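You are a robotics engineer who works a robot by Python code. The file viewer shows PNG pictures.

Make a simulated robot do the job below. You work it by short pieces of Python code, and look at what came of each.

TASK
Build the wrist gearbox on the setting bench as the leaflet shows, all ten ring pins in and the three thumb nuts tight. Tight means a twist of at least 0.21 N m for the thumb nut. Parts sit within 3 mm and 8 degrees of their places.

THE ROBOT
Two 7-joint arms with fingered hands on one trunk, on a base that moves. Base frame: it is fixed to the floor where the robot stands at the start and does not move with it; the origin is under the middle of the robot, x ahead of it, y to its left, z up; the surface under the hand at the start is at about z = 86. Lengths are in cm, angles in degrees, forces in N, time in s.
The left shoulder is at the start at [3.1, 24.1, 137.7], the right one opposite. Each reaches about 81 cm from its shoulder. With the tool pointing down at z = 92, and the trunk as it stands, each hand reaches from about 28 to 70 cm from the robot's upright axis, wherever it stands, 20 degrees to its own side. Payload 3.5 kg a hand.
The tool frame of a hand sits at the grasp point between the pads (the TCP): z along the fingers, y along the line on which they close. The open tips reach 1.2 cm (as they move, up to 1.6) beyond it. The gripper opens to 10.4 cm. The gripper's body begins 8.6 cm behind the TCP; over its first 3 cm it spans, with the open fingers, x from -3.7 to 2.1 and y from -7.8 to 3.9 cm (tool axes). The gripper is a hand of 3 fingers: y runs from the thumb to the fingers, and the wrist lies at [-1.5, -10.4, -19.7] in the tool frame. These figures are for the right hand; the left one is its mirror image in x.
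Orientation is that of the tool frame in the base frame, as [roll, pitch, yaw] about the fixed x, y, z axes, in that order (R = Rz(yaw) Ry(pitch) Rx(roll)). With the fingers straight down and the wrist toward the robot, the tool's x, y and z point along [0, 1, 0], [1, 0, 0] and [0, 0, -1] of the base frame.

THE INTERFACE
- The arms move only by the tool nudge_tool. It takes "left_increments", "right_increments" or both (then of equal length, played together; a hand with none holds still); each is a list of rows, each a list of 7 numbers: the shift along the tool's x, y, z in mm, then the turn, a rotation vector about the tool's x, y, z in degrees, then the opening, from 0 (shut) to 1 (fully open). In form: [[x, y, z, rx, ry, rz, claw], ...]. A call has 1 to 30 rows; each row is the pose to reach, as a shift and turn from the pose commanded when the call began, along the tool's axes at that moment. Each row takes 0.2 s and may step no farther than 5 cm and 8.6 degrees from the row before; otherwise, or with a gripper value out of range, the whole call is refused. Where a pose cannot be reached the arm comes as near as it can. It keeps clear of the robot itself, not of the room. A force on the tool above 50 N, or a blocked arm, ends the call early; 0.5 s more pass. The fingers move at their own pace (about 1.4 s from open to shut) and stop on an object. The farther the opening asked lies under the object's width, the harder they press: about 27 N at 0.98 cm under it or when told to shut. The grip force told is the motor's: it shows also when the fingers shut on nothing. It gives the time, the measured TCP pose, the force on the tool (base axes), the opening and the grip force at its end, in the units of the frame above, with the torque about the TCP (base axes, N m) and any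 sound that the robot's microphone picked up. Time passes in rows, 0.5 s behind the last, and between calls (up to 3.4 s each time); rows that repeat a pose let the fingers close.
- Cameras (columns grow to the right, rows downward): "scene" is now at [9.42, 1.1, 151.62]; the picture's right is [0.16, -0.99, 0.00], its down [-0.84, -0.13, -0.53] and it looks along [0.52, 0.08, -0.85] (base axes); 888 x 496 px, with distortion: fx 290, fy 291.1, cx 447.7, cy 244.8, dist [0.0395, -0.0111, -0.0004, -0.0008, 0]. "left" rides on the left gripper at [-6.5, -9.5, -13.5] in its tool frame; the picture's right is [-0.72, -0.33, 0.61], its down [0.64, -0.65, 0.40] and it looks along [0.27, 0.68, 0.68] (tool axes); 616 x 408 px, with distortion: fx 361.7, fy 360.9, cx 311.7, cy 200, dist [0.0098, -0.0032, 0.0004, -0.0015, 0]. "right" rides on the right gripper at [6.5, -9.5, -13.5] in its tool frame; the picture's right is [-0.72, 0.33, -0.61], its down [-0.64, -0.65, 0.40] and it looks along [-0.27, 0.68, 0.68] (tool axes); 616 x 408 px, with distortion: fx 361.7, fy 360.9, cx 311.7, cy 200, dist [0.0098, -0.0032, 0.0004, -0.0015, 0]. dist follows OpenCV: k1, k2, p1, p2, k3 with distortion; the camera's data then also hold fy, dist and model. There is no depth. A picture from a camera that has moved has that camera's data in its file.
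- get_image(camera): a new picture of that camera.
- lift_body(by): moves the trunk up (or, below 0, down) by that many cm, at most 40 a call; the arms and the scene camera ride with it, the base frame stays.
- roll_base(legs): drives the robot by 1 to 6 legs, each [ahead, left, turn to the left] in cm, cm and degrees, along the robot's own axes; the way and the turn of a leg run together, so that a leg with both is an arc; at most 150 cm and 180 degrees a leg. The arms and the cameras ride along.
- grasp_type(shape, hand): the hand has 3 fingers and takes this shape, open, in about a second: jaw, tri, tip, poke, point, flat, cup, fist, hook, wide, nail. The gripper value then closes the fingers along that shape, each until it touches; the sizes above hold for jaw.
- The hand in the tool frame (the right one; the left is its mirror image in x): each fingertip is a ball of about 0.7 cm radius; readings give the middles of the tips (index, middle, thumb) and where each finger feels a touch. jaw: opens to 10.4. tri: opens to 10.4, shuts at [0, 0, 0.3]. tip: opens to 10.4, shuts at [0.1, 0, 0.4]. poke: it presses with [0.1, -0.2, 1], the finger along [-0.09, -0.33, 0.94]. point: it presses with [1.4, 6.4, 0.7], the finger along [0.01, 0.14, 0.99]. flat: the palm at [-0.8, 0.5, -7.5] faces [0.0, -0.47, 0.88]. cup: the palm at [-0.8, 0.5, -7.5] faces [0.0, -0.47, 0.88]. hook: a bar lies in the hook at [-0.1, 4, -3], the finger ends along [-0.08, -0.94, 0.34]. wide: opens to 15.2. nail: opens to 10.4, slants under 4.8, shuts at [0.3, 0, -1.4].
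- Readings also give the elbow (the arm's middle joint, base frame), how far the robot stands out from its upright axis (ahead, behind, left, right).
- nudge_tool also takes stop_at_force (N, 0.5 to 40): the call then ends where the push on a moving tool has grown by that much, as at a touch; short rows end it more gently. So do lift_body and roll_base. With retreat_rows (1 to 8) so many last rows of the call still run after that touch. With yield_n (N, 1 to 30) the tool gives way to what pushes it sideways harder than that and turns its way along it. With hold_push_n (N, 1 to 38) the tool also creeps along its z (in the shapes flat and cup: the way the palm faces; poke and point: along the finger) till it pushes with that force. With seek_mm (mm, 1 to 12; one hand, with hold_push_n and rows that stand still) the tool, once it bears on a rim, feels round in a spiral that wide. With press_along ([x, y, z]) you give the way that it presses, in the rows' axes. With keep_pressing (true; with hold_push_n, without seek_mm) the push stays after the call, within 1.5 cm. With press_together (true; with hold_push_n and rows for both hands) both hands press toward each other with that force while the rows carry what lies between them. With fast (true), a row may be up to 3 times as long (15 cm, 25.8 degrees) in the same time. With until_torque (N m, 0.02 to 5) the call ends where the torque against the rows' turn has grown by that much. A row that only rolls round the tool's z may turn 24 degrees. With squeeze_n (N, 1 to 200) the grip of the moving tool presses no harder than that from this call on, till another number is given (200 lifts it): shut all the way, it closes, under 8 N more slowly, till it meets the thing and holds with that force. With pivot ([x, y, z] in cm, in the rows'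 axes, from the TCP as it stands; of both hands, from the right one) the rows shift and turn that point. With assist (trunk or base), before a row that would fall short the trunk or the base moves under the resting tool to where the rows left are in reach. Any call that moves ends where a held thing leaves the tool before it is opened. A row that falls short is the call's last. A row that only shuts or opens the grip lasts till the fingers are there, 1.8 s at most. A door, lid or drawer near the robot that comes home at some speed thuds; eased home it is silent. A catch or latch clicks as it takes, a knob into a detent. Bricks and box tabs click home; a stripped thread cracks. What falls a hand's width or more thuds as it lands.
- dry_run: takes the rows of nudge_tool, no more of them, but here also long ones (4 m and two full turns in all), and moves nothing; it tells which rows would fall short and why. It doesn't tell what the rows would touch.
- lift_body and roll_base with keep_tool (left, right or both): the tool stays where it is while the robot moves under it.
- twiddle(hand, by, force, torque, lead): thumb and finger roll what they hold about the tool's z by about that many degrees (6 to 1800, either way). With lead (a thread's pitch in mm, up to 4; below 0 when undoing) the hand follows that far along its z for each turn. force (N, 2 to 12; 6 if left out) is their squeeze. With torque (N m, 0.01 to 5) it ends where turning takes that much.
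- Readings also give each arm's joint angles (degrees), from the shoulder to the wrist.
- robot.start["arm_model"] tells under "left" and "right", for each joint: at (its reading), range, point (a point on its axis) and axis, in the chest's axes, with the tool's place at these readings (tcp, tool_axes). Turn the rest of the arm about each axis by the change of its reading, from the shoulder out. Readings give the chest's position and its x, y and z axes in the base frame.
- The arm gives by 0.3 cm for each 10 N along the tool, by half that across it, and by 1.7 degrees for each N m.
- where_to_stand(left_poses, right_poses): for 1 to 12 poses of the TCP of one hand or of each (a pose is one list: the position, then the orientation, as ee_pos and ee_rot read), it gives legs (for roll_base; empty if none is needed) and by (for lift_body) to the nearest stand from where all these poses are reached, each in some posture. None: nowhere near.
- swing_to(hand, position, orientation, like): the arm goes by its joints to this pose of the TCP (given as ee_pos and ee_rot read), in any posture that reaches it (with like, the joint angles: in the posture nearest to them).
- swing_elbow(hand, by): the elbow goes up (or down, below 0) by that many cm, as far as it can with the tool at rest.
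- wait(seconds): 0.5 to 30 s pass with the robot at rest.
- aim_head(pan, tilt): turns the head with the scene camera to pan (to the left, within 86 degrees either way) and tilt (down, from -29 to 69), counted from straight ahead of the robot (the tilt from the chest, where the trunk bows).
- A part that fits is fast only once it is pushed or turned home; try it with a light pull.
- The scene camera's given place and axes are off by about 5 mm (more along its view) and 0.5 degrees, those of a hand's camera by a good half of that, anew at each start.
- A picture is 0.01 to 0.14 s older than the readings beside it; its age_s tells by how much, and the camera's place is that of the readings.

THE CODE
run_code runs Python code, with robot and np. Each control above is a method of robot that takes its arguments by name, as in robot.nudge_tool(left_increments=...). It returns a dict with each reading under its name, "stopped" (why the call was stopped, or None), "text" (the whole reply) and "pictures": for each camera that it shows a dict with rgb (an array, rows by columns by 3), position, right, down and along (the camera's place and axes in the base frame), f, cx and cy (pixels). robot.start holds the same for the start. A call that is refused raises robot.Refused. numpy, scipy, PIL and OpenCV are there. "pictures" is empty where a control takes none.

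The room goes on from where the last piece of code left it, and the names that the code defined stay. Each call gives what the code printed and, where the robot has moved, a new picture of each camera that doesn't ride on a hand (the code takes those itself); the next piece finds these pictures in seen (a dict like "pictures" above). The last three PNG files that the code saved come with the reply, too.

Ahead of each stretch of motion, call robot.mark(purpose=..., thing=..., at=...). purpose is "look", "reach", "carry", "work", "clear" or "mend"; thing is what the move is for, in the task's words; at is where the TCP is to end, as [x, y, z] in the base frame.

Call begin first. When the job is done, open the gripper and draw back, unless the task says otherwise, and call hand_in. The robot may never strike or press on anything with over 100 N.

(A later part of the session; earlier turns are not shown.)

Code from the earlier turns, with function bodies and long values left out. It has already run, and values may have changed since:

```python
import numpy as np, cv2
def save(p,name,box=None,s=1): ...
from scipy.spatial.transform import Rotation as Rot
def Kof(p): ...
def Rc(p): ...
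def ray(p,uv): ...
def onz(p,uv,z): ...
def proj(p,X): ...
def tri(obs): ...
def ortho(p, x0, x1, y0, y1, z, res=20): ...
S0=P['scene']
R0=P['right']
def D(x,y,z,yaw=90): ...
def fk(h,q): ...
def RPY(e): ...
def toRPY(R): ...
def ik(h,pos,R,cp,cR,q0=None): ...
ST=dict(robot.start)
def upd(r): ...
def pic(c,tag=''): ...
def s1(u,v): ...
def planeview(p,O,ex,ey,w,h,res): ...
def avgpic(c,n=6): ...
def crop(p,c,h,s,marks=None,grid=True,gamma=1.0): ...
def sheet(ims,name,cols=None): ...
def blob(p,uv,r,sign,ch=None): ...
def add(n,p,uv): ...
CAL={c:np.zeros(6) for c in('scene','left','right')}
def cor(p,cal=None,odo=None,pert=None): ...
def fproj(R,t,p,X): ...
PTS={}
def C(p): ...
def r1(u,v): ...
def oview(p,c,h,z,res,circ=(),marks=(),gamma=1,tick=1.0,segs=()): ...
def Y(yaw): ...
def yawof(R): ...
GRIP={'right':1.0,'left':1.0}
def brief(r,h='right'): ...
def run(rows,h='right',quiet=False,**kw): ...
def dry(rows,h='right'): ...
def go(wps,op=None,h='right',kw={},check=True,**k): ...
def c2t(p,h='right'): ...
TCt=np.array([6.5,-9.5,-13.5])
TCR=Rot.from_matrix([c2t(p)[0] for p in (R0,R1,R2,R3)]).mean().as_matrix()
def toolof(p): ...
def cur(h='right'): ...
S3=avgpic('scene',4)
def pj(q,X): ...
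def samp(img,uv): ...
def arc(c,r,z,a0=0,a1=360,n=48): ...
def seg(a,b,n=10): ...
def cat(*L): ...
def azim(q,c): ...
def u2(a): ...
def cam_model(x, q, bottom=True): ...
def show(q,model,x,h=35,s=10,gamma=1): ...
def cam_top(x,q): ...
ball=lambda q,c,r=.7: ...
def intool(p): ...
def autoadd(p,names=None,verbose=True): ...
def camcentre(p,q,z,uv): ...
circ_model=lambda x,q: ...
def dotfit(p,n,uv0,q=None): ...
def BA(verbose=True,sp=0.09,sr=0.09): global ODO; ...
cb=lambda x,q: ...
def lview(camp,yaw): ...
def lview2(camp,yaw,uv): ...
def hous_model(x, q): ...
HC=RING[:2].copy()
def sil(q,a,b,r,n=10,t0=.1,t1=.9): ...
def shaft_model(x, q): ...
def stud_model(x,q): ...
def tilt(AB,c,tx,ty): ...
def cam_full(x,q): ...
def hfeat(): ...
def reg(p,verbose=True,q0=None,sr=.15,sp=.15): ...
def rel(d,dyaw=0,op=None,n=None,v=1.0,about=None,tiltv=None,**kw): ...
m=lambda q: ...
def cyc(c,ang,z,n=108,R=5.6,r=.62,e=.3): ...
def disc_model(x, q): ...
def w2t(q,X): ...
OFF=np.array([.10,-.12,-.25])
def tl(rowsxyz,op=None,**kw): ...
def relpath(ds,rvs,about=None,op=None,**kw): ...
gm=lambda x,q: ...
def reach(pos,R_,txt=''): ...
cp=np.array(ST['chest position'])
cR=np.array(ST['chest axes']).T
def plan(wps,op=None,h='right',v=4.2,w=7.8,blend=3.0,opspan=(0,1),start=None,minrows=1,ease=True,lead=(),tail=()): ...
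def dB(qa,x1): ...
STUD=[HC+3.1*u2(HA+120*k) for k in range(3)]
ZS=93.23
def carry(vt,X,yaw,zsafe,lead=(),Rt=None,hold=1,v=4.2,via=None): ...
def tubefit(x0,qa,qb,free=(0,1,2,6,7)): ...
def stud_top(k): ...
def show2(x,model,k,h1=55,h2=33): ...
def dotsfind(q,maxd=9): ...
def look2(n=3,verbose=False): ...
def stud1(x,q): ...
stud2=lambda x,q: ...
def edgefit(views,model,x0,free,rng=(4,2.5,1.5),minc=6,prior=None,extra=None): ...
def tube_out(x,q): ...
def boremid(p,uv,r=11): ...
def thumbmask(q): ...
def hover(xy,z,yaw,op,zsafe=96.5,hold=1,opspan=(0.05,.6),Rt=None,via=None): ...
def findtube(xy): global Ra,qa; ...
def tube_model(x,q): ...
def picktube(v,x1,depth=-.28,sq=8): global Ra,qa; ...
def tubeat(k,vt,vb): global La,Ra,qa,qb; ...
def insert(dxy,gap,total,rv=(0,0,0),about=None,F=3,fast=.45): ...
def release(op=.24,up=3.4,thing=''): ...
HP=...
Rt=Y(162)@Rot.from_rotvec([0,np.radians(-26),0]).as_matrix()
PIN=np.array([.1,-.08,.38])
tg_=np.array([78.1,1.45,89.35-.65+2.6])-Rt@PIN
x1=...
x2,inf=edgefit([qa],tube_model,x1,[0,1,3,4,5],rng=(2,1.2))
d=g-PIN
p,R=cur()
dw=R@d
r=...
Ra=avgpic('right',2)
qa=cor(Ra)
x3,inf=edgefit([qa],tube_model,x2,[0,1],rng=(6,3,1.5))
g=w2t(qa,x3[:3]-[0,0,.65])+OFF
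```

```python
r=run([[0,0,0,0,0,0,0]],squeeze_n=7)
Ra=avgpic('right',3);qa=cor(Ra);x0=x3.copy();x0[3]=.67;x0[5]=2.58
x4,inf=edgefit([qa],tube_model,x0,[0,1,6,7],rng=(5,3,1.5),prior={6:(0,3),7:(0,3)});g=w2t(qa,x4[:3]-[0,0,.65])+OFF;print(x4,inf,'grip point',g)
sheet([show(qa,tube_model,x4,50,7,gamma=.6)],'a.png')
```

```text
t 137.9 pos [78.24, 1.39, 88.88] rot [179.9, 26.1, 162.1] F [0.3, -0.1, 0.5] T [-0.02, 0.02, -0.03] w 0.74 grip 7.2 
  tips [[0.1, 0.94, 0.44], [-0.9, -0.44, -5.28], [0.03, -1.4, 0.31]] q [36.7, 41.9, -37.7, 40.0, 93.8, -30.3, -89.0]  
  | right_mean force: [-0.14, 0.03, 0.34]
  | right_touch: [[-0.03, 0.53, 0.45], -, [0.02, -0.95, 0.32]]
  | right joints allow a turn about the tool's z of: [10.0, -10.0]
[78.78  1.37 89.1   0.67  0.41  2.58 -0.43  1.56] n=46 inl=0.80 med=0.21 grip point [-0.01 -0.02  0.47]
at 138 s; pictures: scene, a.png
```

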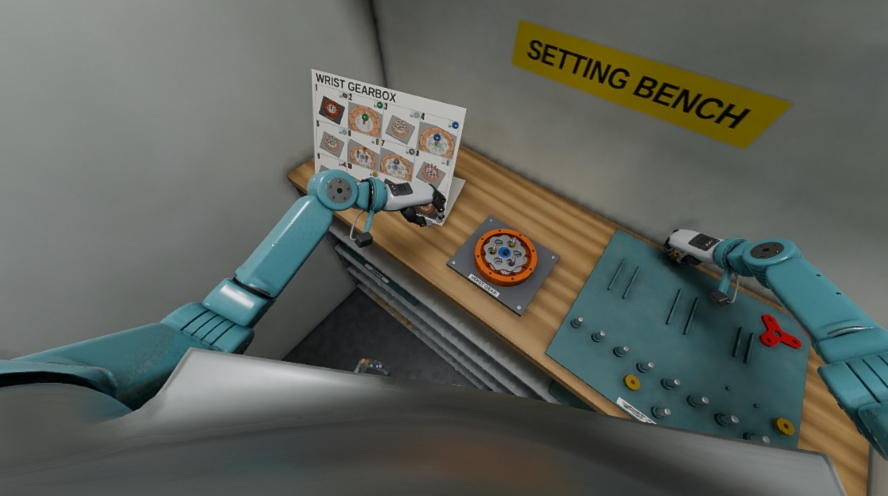

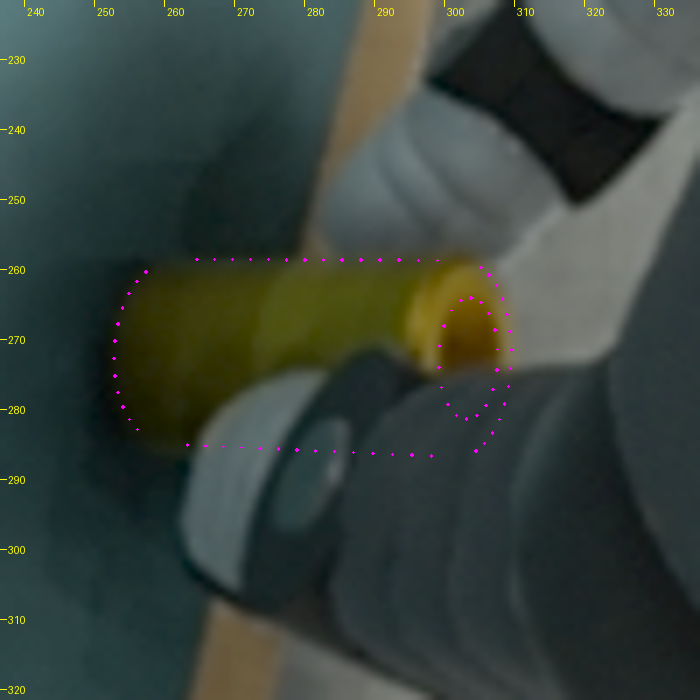

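```python
robot.mark(purpose="carry",thing="third bush",at=[49.6,31.5,92])
sh=np.array([.11,-.17,-.23])*.8
vt=w2t(qa,x4[:3])+sh;vb=w2t(qa,x4[:3]-[0,0,2.53])+sh
p,R=cur();Rt=RPY([0,0,-8])@R;tg_=np.array([*STUD[2],93.8])-Rt@vb
rows=plan([((p[0]-.8,p[1],92.5),None),((70,9,96.5),None),((tg_[0]+3,tg_[1]-3,98),Rt),((*tg_[:2],tg_[2]+1),Rt),(tg_,Rt)],lead=(.4,1,1.8),tail=(2.2,1.1,.4),blend=2.5);rows+=[rows[-1]]
if 'would fall' not in dry(rows):
    r=run(rows);xx,bot=tubeat(2,vt,vb)
```

```text
17 rows; every row is in reach
right fingertips at the last pose, as now bent (base frame): [[49.9, 32.4, 95.8], [47.9, 32.0, 101.4], [48.9, 30.3, 95.9]]
t 141.5 pos [49.49, 31.71, 96.25] rot [-179.9, 25.7, 154.2] F [0.5, 0.3, -1.3] T [0.01, 0.01, 0.05] w 0.64 grip 7.4 
  tips [[0.04, 1.02, 0.44], [-0.77, -0.19, -5.94], [0.07, -1.38, 0.26]] q [23.8, 17.0, -52.1, 102.9, -6.0, -74.4, 13.7]  
  | right_touch: [[0.09, 0.52, 0.41], -, [0.05, -0.8, 0.28]]
  | right joints allow a turn about the tool's z of: [60.0, -150.0]
in-hand prediction: bottom [49.68 31.61 93.77] off [0.03 0.18] tilt [0.26 0.39]
[49.62 31.65 96.19  0.65  0.41  2.47  0.64  1.34] n=86 inl=0.64 med=0.40 bottom [49.56 31.67 93.72] off [-0.08  0.24] stud seen [-0.01 -0.  ] n=59 inl=0.73 med=0.18
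at 142 s; pictures: scene, a.png
```

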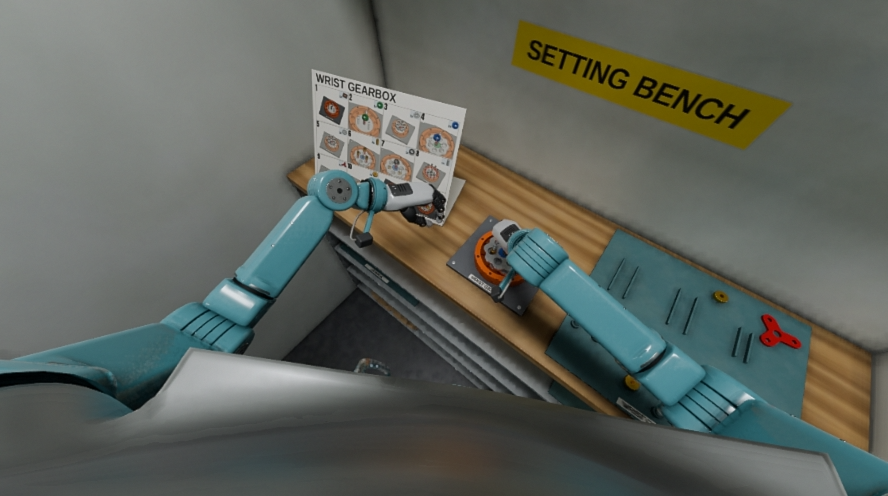

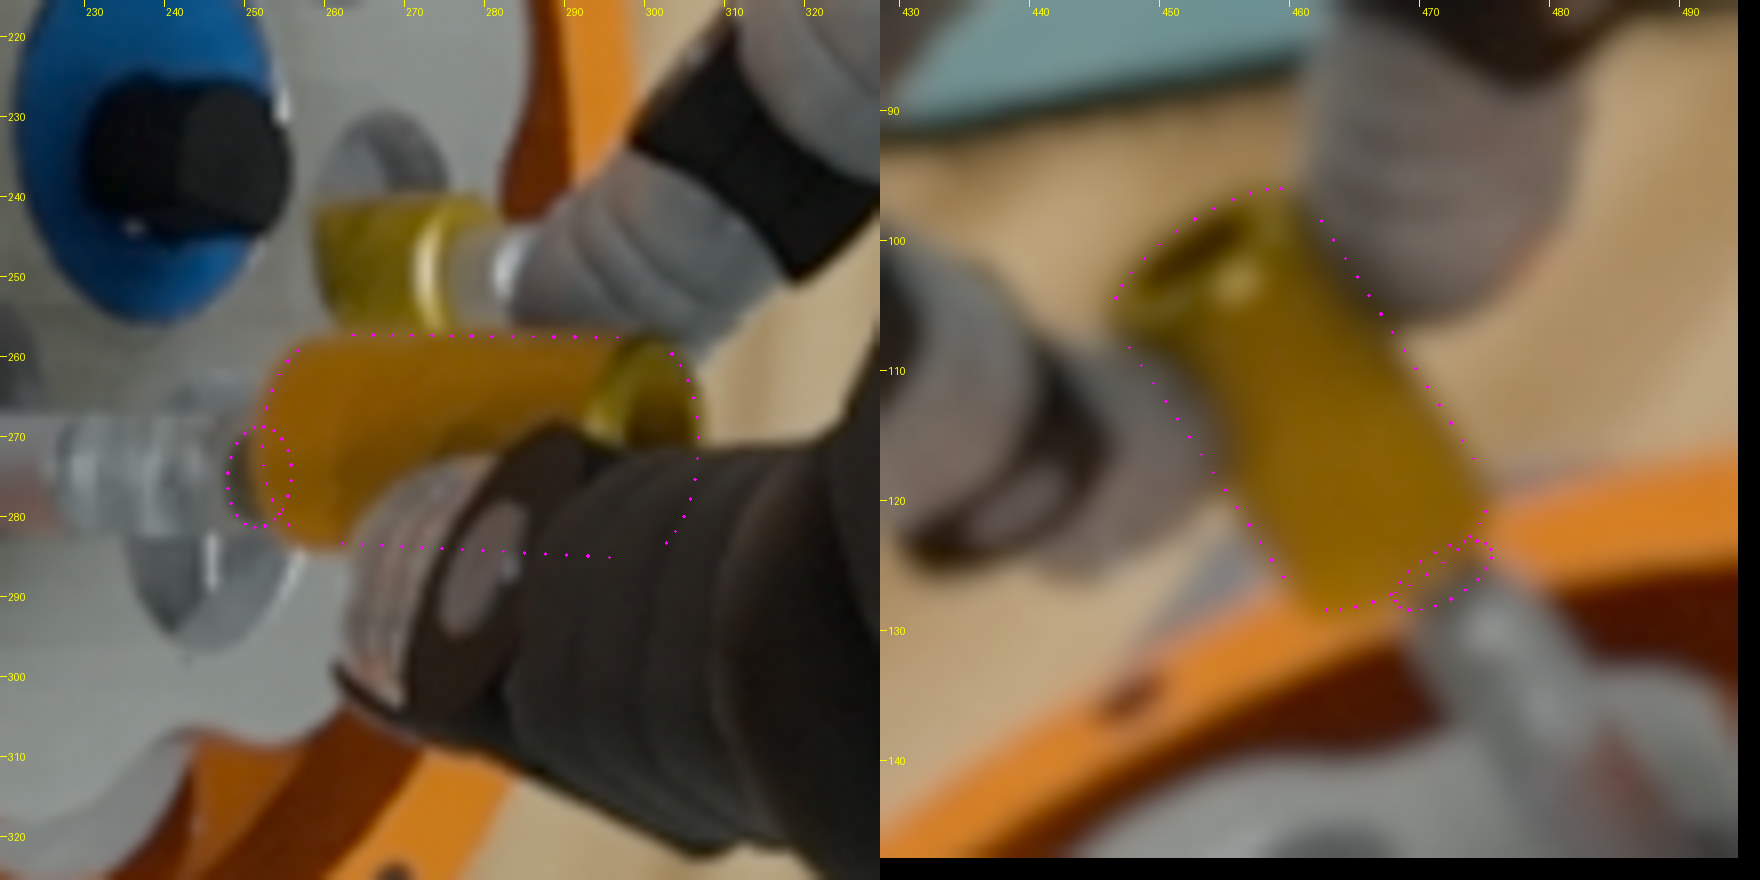

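```python
r=insert((.06,-.22),bot[2]-ZS,xx[2]-91.95,F=3.5)
if not r['stopped']: r=release(thing="third bush")
Ra,qa,La,qb=look2(2)
x0=np.array([*STUD[2],91.15,.65,.41,2.5,0,0]);show2(x0,tube_out,stud_top(2))
```

```text
t 144.4 pos [49.41, 31.49, 91.96] rot [180.0, 25.8, 154.2] F [-0.2, -0.1, -0.7] T [-0.01, -0.01, 0.01] w 0.64 grip 7.1 
  tips [[0.04, 1.02, 0.44], [-0.77, -0.19, -5.94], [0.07, -1.38, 0.26]] q [21.6, 16.5, -53.0, 96.1, -9.1, -66.9, 16.1]  
  | right_touch: [[0.02, 0.49, 0.4], -, [0.08, -0.8, 0.33]]
  | right joints allow a turn about the tool's z of: [50.0, -130.0]
at 147 s; pictures: scene, a.png
```

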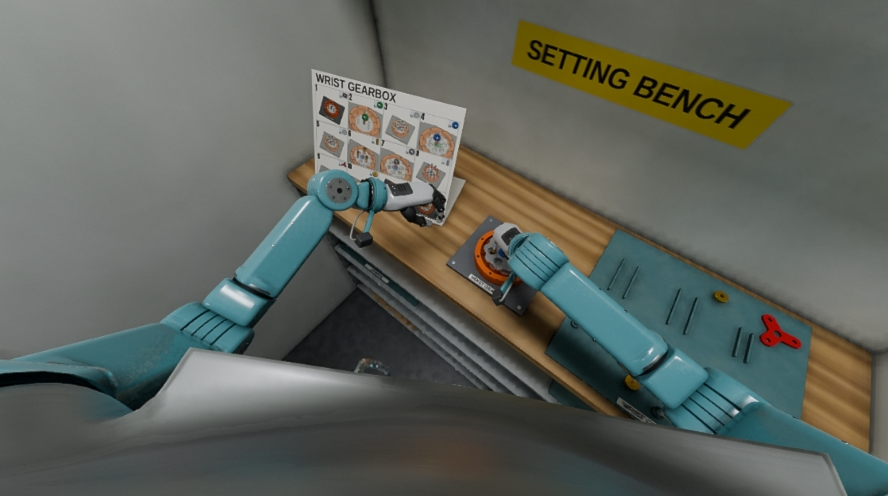

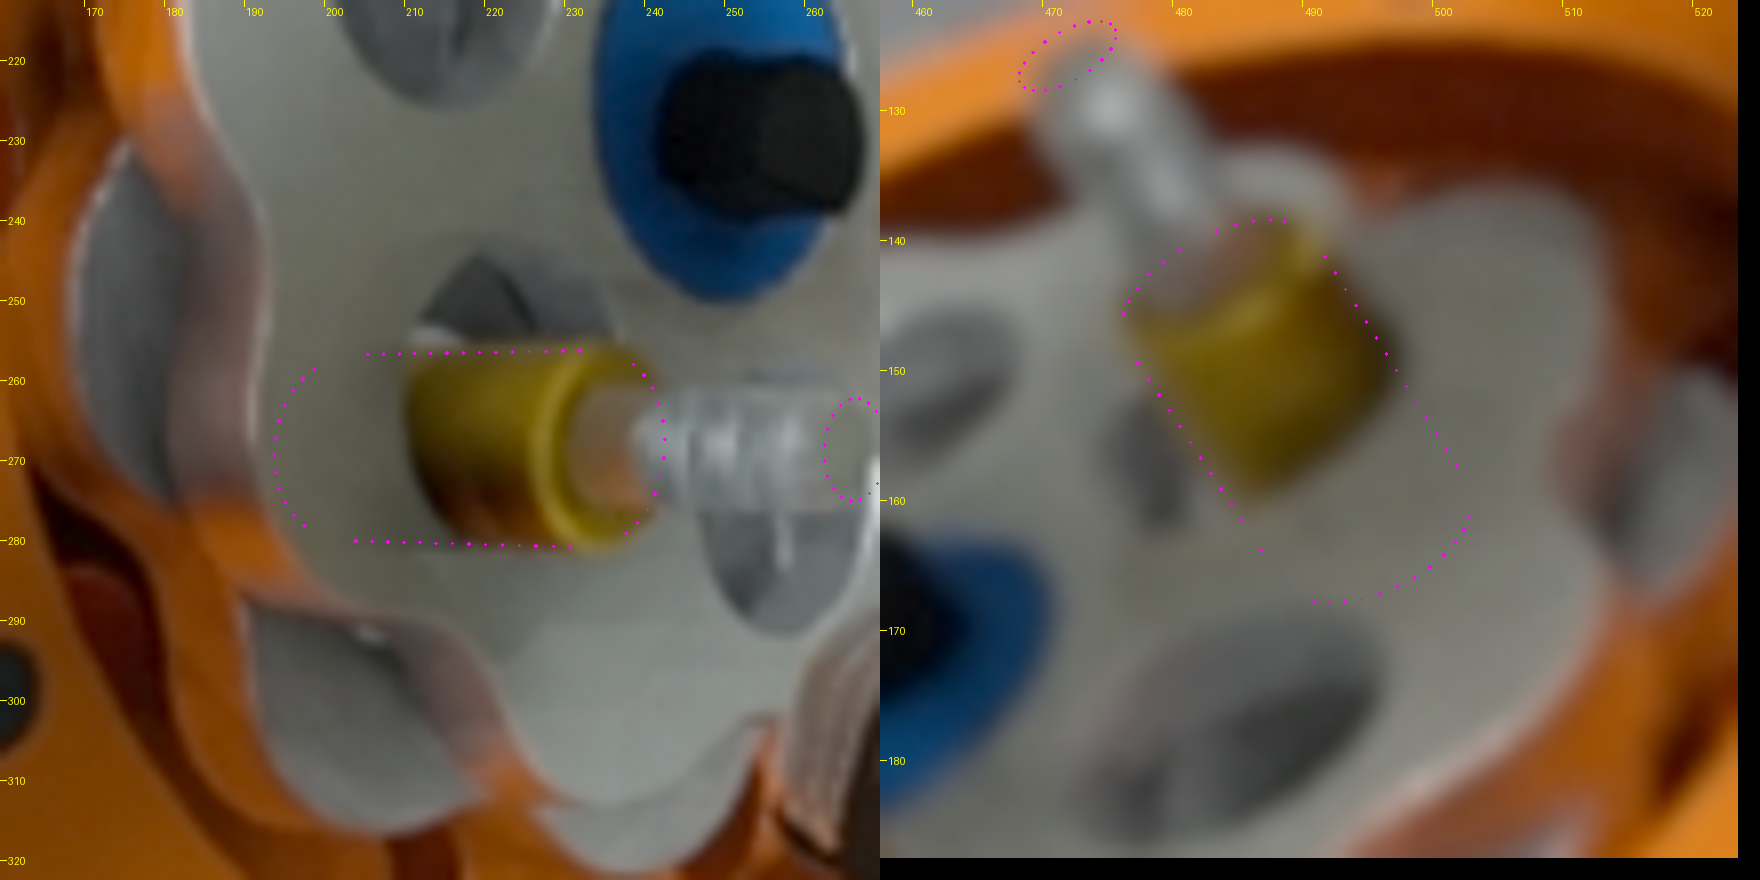

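```python
print('wall foot',onz(C(S3),[(872,352),(869,400),(868,440)],86.2),onz(C(S0),[(611,178)],86.2))
def brg_model(x,q):
    c=x[:2];a=azim(q,c)
    return tilt(cat(arc(c,x[3],x[2],n=48),arc(c,x[4],x[2],n=28),arc(c,x[3],x[2]-x[5],a-70,a+70,16)),x[:3],x[6],x[7])
c=onz(C(R0),(229.5,352.5),87.3);print(c,onz(C(S0),(567.8,291),87.3))
xr,inf=edgefit([C(R0)],brg_model,[*c,1.3,.72,.75,0,0],[0,1,3,4],rng=(2,1.2));print(xr,inf)
print([PTS[f'p{k}'] for k in (6,7)])
sheet([show(C(R0),brg_model,xr,25,14),oview(R0,(45,-22),6,87.3,58)],'a.png')
```

```text
wall foot [[ 82.35 -38.72  86.2 ]
 [ 70.52 -38.64  86.2 ]
 [ 62.16 -38.87  86.2 ]] [ 82.98 -39.26  86.2 ]
[ 41.68 -23.19  87.3 ] [ 41.73 -23.09  87.3 ]
[ 41.67 -23.15  87.3    1.36   0.65   0.75   0.     0.  ] n=90 inl=0.91 med=0.12
[array([ 47.9 , -16.18,  90.28]), array([ 47.98, -20.95,  90.28])]
at 147 s; pictures: a.png
```

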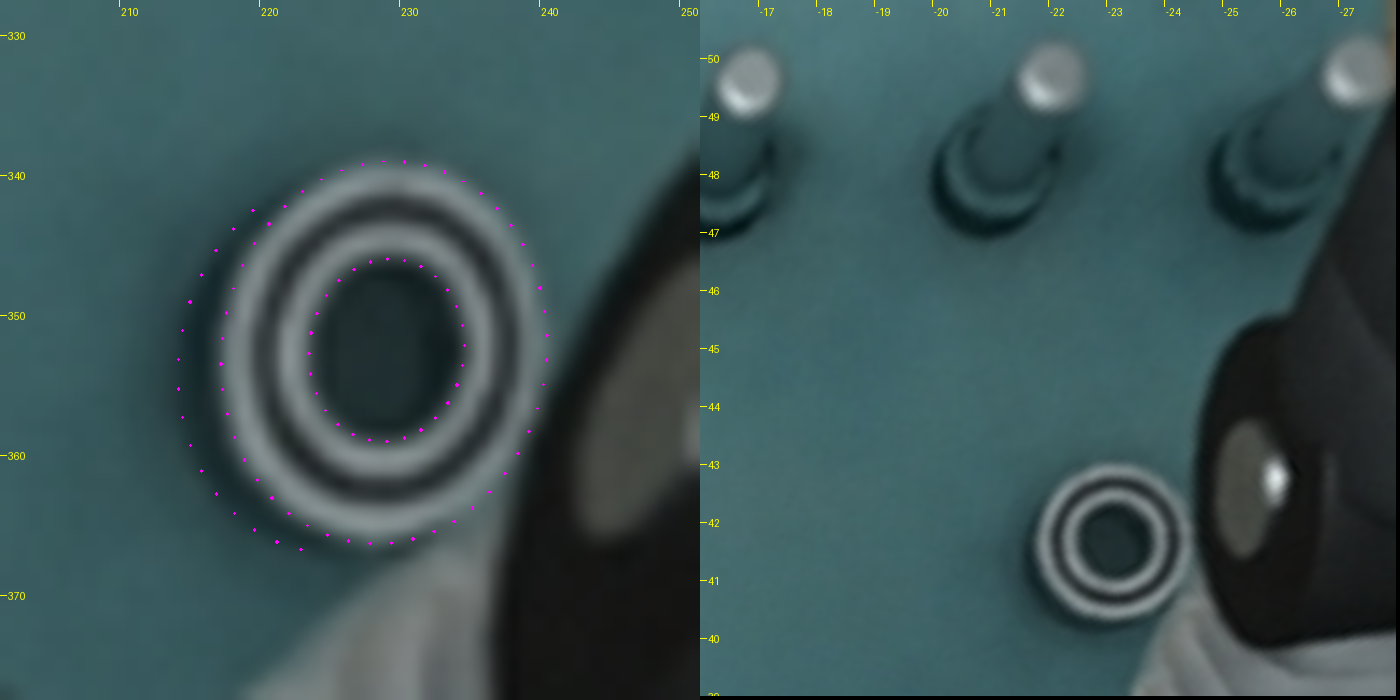

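```python
robot.mark(purpose="reach",thing="bearing",at=[41.7,-23.3,86.2])
r=upd(robot.grasp_type(shape="nail",hand="right"));GRIP['right']=1.0
r=hover((41.6,-23.3),90.0,88,.355,via=[((48,5,96.5),Y(115))],opspan=(0,.5));print(ST['right_elbow'])
Ra=avgpic('right',2);qa=cor(Ra)
x1,inf=edgefit([qa],brg_model,xr,[0,1],rng=(9,6,3));x1,inf=edgefit([qa],brg_model,x1,[0,1,3,4,5],rng=(2,1.2));v=w2t(qa,x1[:3])+OFF;print(x1,inf,v)
sheet([show(qa,brg_model,x1,50,7,gamma=.7)],'a.png');save(Ra,'r.png',None,1.5)
```

```text
t 151.7 pos [41.33, -23.26, 90.06] rot [179.7, 0.1, 87.6] F [0.0, 0.0, -0.5] T [0.02, 0.0, 0.0] w 3.74 grip 0.1 
  tips [[0.22, 2.51, -1.48], [-0.88, -0.41, -4.65], [0.06, -2.55, -1.53]] q [-63.7, 22.5, 34.0, 113.7, 29.6, -27.1, 24.3]  
  | right joints allow a turn about the tool's z of: [50.0, -10.0]
[6.78, -25.95, 124.39]
[ 41.72 -23.53  87.3    1.33   0.7    0.88   0.     0.  ] n=81 inl=0.90 med=0.10 [-0.13  0.22  2.6 ]
at 152 s; pictures: scene, a.png, r.png
```

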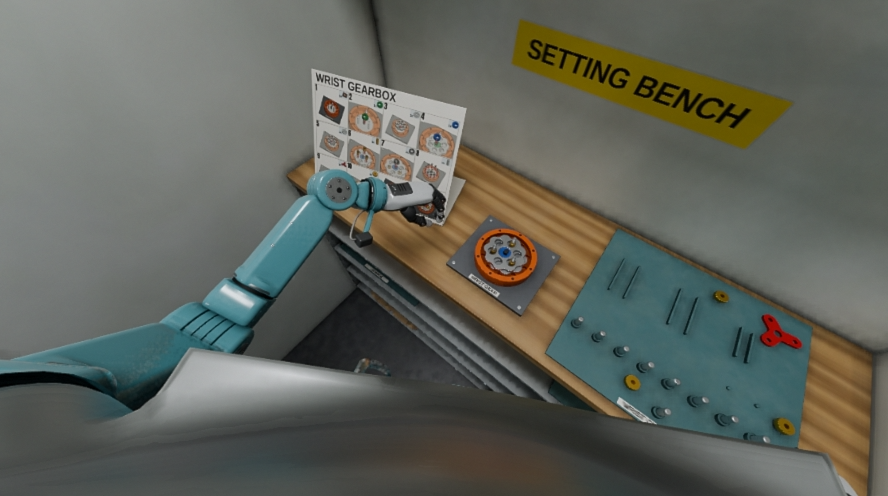

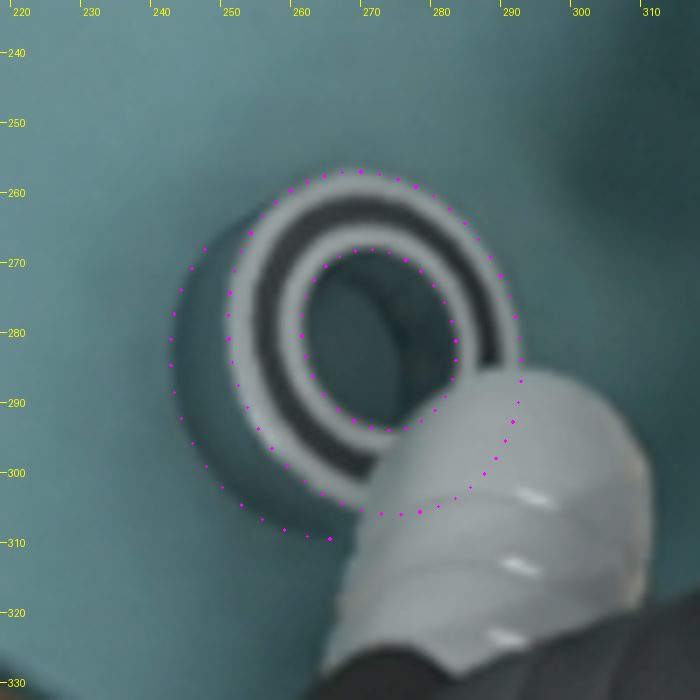

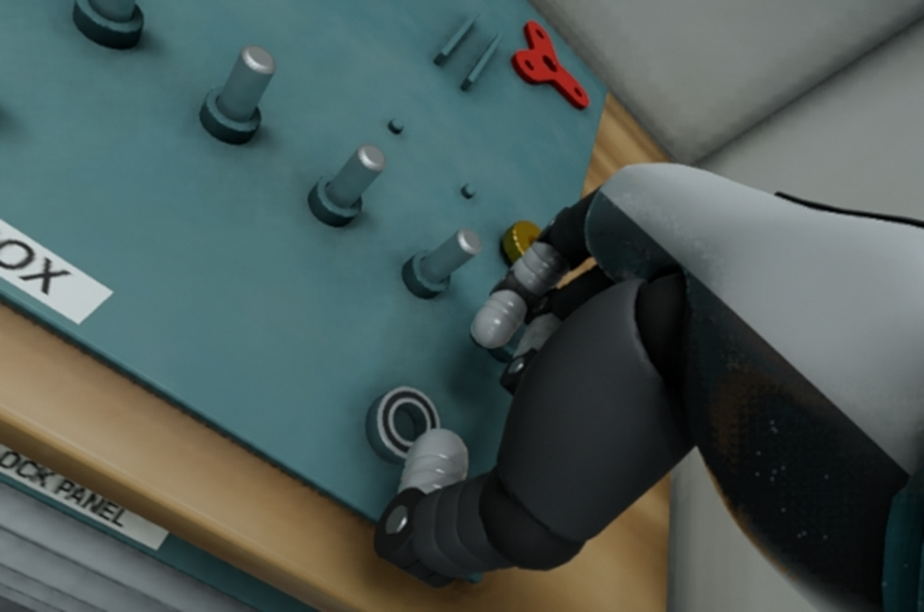

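```python
def nailpick(v,x1,model,top,sq=6,free=(0,1)):
    global Ra,qa
    dx,dy=v[0]-.17,v[1]+.08;dz=v[2]-top
    zs=[dz*.2,dz*.45,dz*.68,dz-.75,dz-.45,dz-.2,dz+.05,dz+.3,dz+.55];fs=[.6]+[1]*8
    rows=[[dx*f*10,dy*f*10,z*10,0,0,0,GRIP['right']] for z,f in zip(zs,fs)];rows=[[float(a) for a in r_] for r_ in rows]
    t=robot.dry_run(right_increments=rows)['text']
    if 'would fall' in t: print(t);return None
    r=run(rows,stop_at_force=3)
    Ra=avgpic('right',1);qa=cor(Ra);x2,inf=edgefit([qa],model,x1,free,rng=(8,5,3,1.5));v=w2t(qa,x2[:3])+OFF;print(x2,inf,v);im=[show(qa,model,x2,55,6,gamma=.6)]
    if r['stopped'] and abs(v[0]-.17)<.25 and v[2]<top+.3:
        r=run([[0,0,0,0,0,0,0.0]],squeeze_n=sq,hold_push_n=3)
        Ra=avgpic('right',2);qa=cor(Ra);x2,inf=edgefit([qa],model,x2,free,rng=(6,3,1.5));print(x2,inf,w2t(qa,x2[:3])+OFF);im.append(show(qa,model,x2,55,6,gamma=.6))
    else: print('NOT CLOSED')
    sheet(im,'a.png');return x2
x2=nailpick(v,x1,brg_model,-1.4)
```

```text
t 154.6 pos [41.74, -23.43, 86.2] rot [179.6, 0.1, 87.6] F [-0.7, -1.1, 1.3] T [0.02, -0.02, -0.03] w 3.66 grip 0.0 
  tips [[0.24, 2.52, -1.4], [-0.88, -0.41, -4.65], [0.07, -2.69, -1.47]] q [-58.1, 23.1, 29.5, 104.9, 28.3, -22.7, 22.5] STOP stopped in row 9 (right hand): the force on the tool changed by as much as was asked; the commanded pose now lies on the row's line, as far along as the tool got
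  | right_touch: [[0.55, 2.0, -0.68], -, -]
  | right joints allow a turn about the tool's z of: [40.0, -10.0]
  | stopped in row 9 (right hand): the force on the tool changed by as much as was asked; the commanded pose now lies on the row's line, as far along as the tool got
[ 41.7  -23.41  87.3    1.33   0.7    0.88   0.     0.  ] n=87 inl=0.92 med=0.15 [ 0.16 -0.12 -1.46]
t 156.1 pos [41.73, -23.44, 86.2] rot [179.6, 0.1, 87.6] F [-0.2, -1.4, 2.6] T [0.03, -0.05, -0.01] w 2.0 grip 5.9 
  tips [[0.31, 1.68, -1.46], [-0.86, -0.42, -5.21], [0.23, -1.99, -1.46]] q [-58.1, 23.0, 29.5, 104.9, 28.3, -22.7, 22.5]  
  | right_touch: [[0.09, 1.12, -0.96], -, [0.17, -1.28, -1.27]]
  | right joints allow a turn about the tool's z of: [40.0, -10.0]
[ 41.64 -23.45  87.3    1.33   0.7    0.88   0.     0.  ] n=54 inl=0.31 med=0.62 [ 0.11 -0.16 -1.45]
at 156 s; pictures: scene, a.png
```

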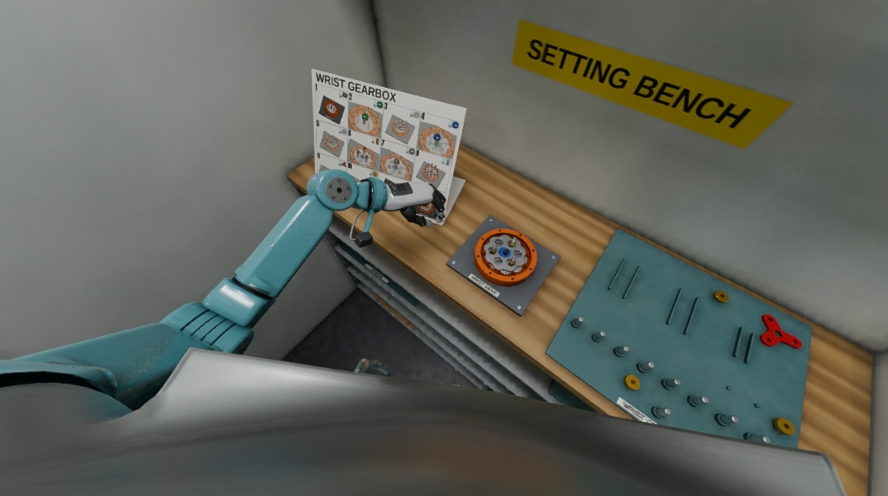

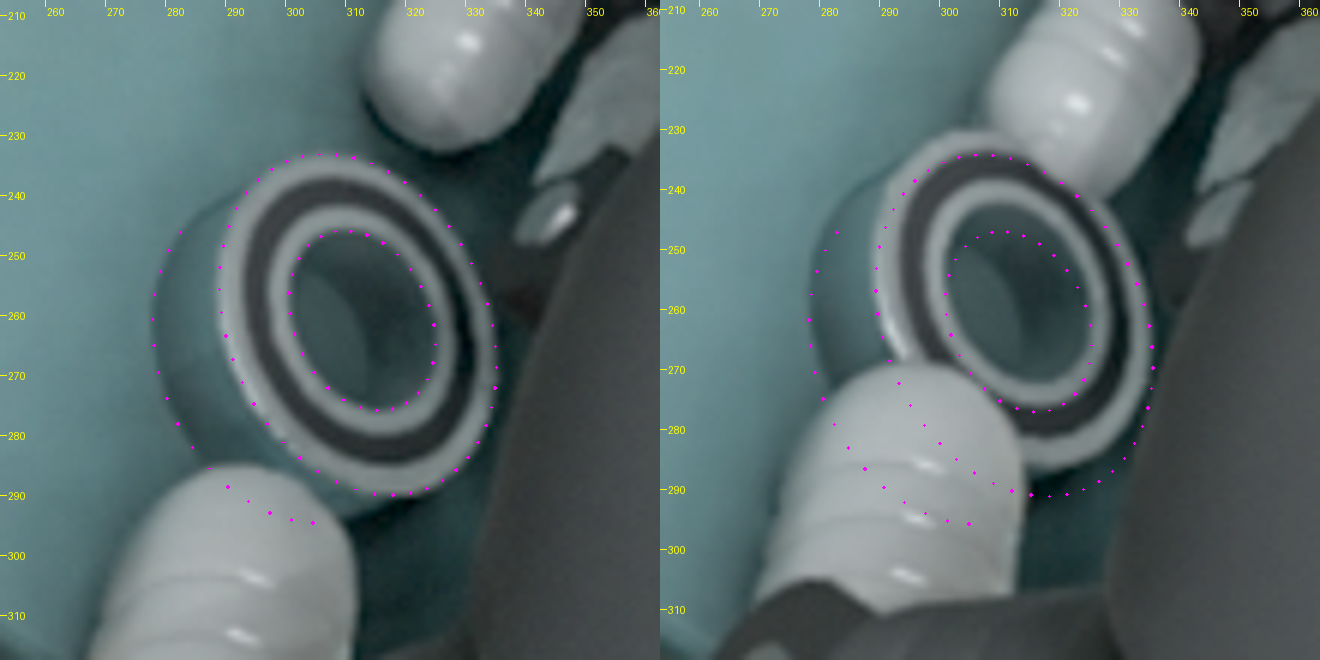

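```python
import inspect
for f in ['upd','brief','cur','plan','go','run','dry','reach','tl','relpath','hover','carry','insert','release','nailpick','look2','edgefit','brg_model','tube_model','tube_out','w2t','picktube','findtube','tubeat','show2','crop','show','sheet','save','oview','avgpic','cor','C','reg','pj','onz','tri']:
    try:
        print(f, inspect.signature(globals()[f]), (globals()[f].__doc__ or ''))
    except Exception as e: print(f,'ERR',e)
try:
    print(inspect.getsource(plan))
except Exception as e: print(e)
print(ST.keys()); print(GRIP); print(cur())
```

```text
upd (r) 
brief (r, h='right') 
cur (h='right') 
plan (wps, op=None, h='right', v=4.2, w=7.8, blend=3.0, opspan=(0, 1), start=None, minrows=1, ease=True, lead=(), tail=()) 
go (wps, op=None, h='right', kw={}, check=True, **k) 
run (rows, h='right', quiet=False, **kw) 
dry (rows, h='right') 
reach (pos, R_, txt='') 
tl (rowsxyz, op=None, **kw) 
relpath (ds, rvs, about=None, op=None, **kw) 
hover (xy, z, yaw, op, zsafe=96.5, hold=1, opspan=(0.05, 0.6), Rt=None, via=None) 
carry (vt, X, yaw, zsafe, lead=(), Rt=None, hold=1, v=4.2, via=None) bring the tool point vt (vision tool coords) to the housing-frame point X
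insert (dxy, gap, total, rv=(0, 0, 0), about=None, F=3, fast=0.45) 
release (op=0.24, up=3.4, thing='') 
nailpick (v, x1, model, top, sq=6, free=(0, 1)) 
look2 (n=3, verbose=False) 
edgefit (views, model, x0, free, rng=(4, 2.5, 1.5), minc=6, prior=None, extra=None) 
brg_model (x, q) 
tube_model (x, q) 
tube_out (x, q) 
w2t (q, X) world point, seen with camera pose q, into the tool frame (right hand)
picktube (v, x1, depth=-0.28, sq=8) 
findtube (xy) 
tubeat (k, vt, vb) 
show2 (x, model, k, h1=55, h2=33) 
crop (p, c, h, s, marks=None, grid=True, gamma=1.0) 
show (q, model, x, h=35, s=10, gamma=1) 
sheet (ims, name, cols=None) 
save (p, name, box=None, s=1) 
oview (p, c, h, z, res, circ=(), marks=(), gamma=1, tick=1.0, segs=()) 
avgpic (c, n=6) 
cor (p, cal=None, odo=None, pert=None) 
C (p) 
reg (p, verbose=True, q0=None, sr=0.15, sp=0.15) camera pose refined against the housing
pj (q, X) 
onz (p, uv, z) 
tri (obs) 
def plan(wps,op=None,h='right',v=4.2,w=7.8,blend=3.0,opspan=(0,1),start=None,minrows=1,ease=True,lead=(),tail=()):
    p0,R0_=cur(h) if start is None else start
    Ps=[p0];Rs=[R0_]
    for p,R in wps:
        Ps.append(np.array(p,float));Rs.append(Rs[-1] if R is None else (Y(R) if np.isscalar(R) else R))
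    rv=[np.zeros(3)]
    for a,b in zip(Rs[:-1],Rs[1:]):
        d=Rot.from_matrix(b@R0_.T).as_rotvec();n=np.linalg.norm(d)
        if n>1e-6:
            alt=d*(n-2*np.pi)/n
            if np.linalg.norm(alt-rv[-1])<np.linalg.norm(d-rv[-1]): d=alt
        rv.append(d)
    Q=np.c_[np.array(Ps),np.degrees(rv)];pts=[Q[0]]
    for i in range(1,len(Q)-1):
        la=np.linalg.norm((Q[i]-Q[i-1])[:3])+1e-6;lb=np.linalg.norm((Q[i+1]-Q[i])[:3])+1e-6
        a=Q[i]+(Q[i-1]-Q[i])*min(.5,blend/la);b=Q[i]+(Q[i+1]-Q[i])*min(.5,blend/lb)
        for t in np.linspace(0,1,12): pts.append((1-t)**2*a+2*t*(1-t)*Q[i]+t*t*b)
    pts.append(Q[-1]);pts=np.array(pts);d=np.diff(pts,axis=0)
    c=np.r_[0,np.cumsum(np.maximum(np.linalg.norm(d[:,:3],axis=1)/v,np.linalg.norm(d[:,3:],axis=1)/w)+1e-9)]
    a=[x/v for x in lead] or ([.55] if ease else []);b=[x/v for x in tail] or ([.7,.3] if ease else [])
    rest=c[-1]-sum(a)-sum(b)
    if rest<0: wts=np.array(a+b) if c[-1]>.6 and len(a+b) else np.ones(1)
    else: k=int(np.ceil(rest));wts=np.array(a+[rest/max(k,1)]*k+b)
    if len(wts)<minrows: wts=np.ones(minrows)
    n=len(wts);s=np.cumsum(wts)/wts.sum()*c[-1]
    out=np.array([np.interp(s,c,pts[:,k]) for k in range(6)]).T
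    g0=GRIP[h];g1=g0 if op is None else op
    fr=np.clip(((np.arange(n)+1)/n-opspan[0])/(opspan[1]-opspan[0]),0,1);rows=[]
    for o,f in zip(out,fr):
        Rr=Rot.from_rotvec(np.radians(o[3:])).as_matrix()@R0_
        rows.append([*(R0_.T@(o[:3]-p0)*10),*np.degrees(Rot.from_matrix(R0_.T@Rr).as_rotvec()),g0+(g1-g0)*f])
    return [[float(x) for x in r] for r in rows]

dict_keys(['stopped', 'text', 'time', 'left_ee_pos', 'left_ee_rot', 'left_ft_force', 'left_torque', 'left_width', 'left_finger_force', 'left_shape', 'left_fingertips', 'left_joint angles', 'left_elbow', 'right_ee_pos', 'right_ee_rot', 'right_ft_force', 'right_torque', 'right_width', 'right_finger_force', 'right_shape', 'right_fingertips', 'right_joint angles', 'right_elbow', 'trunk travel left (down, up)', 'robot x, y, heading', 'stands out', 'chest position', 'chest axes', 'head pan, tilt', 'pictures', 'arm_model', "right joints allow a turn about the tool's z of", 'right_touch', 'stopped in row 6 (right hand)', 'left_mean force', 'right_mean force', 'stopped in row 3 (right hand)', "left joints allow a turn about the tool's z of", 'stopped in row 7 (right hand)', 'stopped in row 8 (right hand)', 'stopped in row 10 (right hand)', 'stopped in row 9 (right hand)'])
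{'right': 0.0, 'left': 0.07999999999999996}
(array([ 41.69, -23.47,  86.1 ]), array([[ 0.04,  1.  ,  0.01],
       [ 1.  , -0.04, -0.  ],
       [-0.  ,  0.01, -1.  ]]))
at 156 s; pictures: none, as the robot has not moved
```

```python
Ra=avgpic('right',4);qa=cor(Ra)
save(Ra,'a.png',s=2)
crop(Ra,(313,257),50,10,pj(qa,brg_model(x2,qa)[0]),gamma=.7).save('b.png')
```

```text
at 156 s; pictures: a.png, b.png
```

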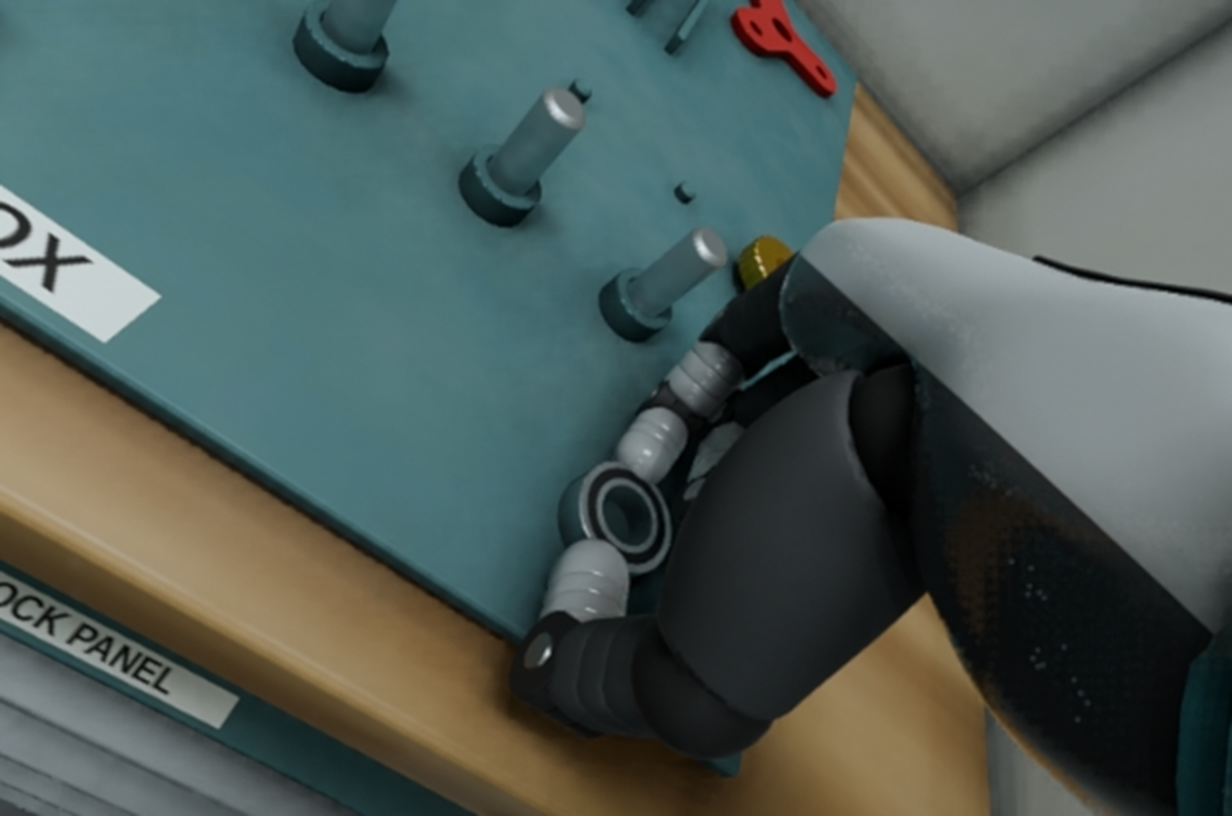

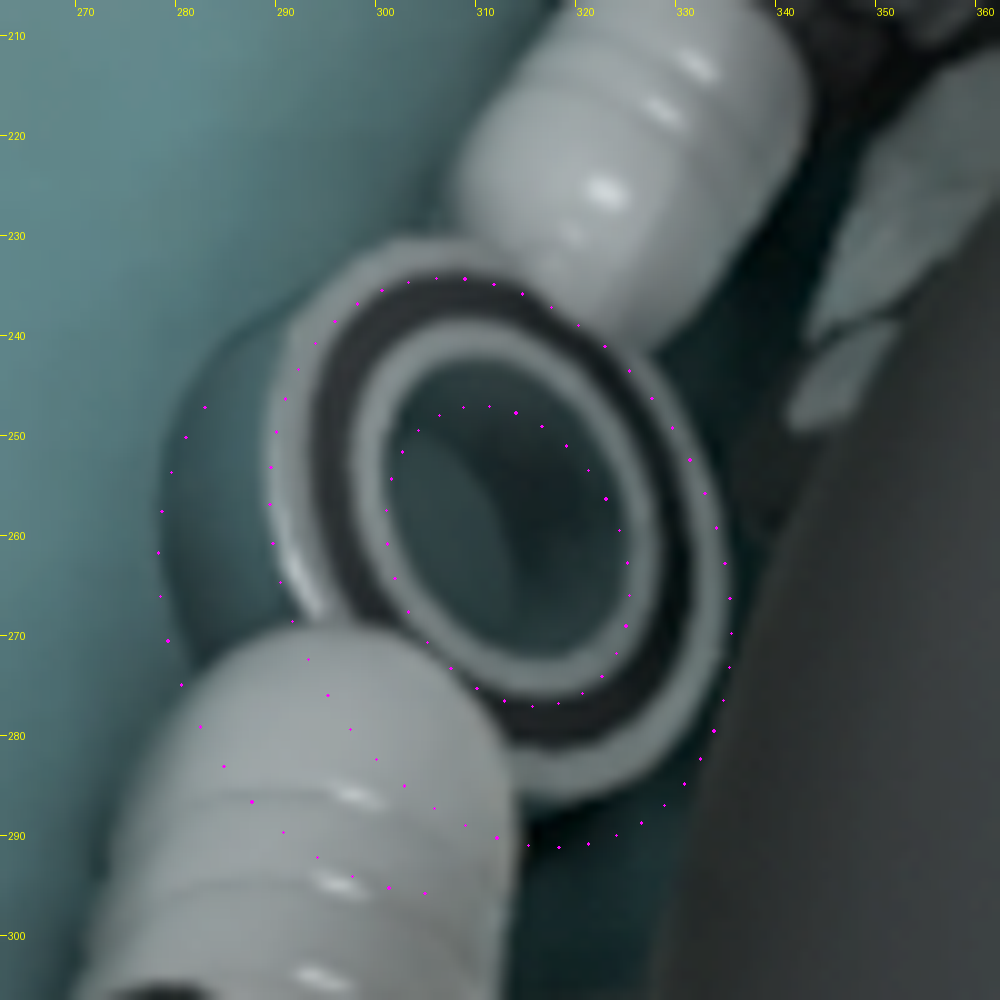

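```python
x0=x2.copy();x0[:3]=onz(qa,(313,257.5),87.35)
x3,inf=edgefit([qa],brg_model,x0,[0,1],rng=(2.5,1.5,1.2));print(x3,inf,w2t(qa,x3[:3])+OFF)
x4,inf=edgefit([qa],brg_model,x3,[0,1,3,4,5,6,7],rng=(1.5,1.2));print(x4,inf,w2t(qa,x4[:3])+OFF)
show(qa,brg_model,x4,45,10,gamma=.7).save('a.png')
vt=w2t(qa,x4[:3])
p,R=cur();print(p,yawof(R),ST['right_joint angles'])
Rt=RPY([0,0,182-yawof(R)])@R
X=np.array([*HC,94.6]);tg_=X-Rt@vt;print(tg_)
for z in (88,90,93,96): reach([p[0],p[1],z],R)
reach(tg_,Rt)
```

```text
[ 41.81 -23.33  87.35   1.33   0.7    0.88   0.     0.  ] n=80 inl=0.82 med=0.19 [ 0.24  0.   -1.5 ]
[ 41.81 -23.33  87.35   1.33   0.71   0.87  -0.81   0.77] n=80 inl=0.85 med=0.15 [ 0.24  0.   -1.5 ]
[ 41.69 -23.47  86.1 ] 87.65617628472654 [-58.1, 23.0, 29.5, 104.9, 28.3, -22.7, 22.5]
[51.29 34.04 93.35]
 [np.float64(41.69181804058758), np.float64(-23.46567799635848), 88] every row is in reach
 [np.float64(41.69181804058758), np.float64(-23.46567799635848), 90] every row is in reach
 [np.float64(41.69181804058758), np.float64(-23.46567799635848), 93] every row is in reach
 [np.float64(41.69181804058758), np.float64(-23.46567799635848), 96] every row is in reach
 [51.29 34.04 93.35] every row is in reach
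at 156 s; pictures: scene, a.png
```

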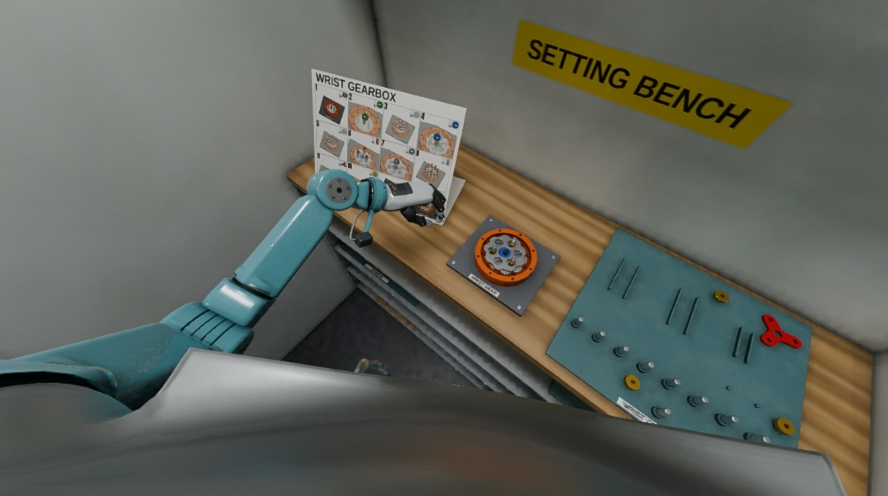

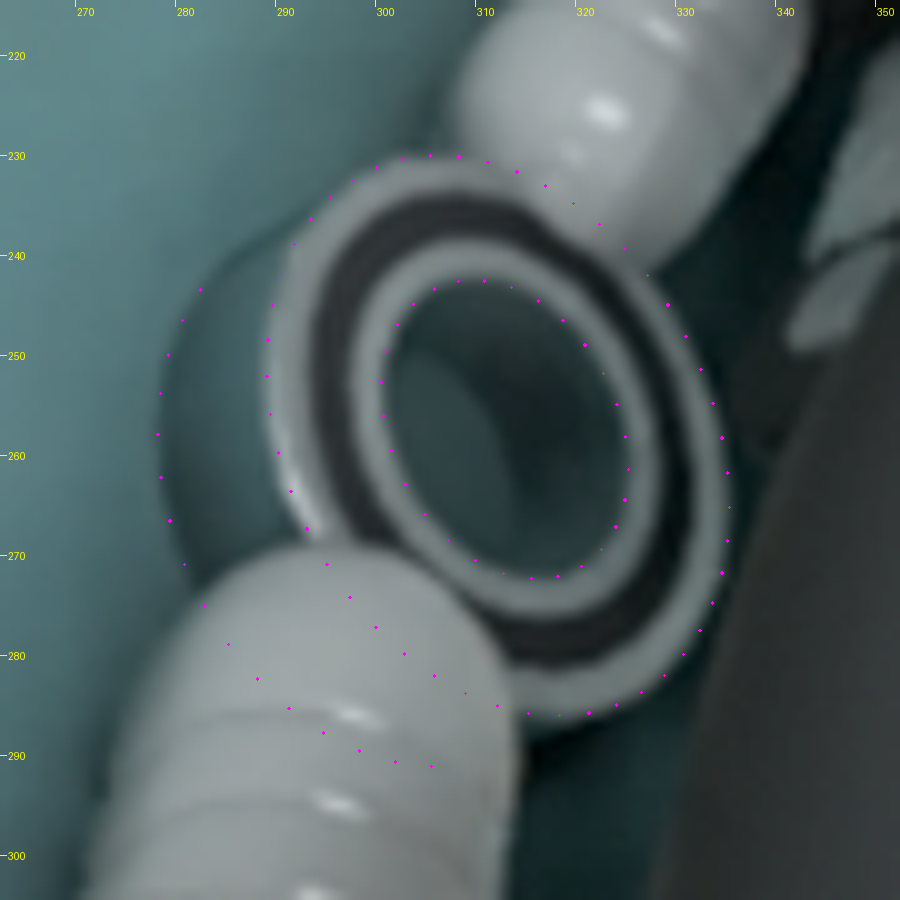

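```python
p,R=cur();Rt=RPY([0,0,182-yawof(R)])@R
X=np.array([*HC,94.5]);tg_=X-Rt@vt;d=tg_[:2]-p[:2];d/=np.linalg.norm(d)
wp=[((p[0],p[1],93.5),None),((*(tg_[:2]-d*6),95.6),RPY([0,0,-8])@Rt),((*tg_[:2],tg_[2]+1.0),Rt),(tg_,Rt)]
rows=plan(wp,lead=(.4,.8,1.2,2.0),tail=(2.2,1.1,.4),blend=2.5);rows+=[rows[-1]]
t=dry(rows)
if 'would fall short' not in t:
    robot.mark(purpose="carry",thing="bearing",at=[float(HC[0]),float(HC[1]),89.9])
    r=run(rows)
    Ra,qa,La,qb=look2(3)
    def t2w(q,v):
        c=CAL['right'];Xc=(np.array(v)-TCt-TCR@c[3:])@(TCR@Rot.from_rotvec(np.radians(c[:3])).as_matrix());return Rc(q)@Xc+q['position']
    top=t2w(qa,vt);print('pred',top,top[:2]-HC)
    x0=np.array([*top,1.33,.71,.87,0,0])
    sheet([show(qa,brg_model,x0,55,8,gamma=.7),show(qb,brg_model,x0,33,13,gamma=.7)],'a.png')
```

```text
22 rows; every row is in reach
right fingertips at the last pose, as now bent (base frame): [[50.8, 35.8, 94.4], [52.1, 33.7, 98.2], [51.0, 32.2, 94.5]]
t 160.7 pos [51.21, 33.89, 92.91] rot [179.5, -0.4, -177.8] F [-0.8, 0.8, 0.6] T [-0.01, 0.03, 0.02] w 1.96 grip 6.1 
  tips [[0.25, 1.75, -1.35], [-0.86, -0.36, -5.87], [0.19, -1.86, -1.45]] q [29.3, 13.3, -31.5, 77.9, 47.5, -65.3, -38.5]  
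  | right_touch: [[0.11, 1.23, -1.13], -, [0.21, -1.32, -1.29]]
  | right joints allow a turn about the tool's z of: [60.0, -60.0]
pred [51.17 34.14 94.18] [ 0.03 -0.  ]
at 161 s; pictures: scene, a.png
```

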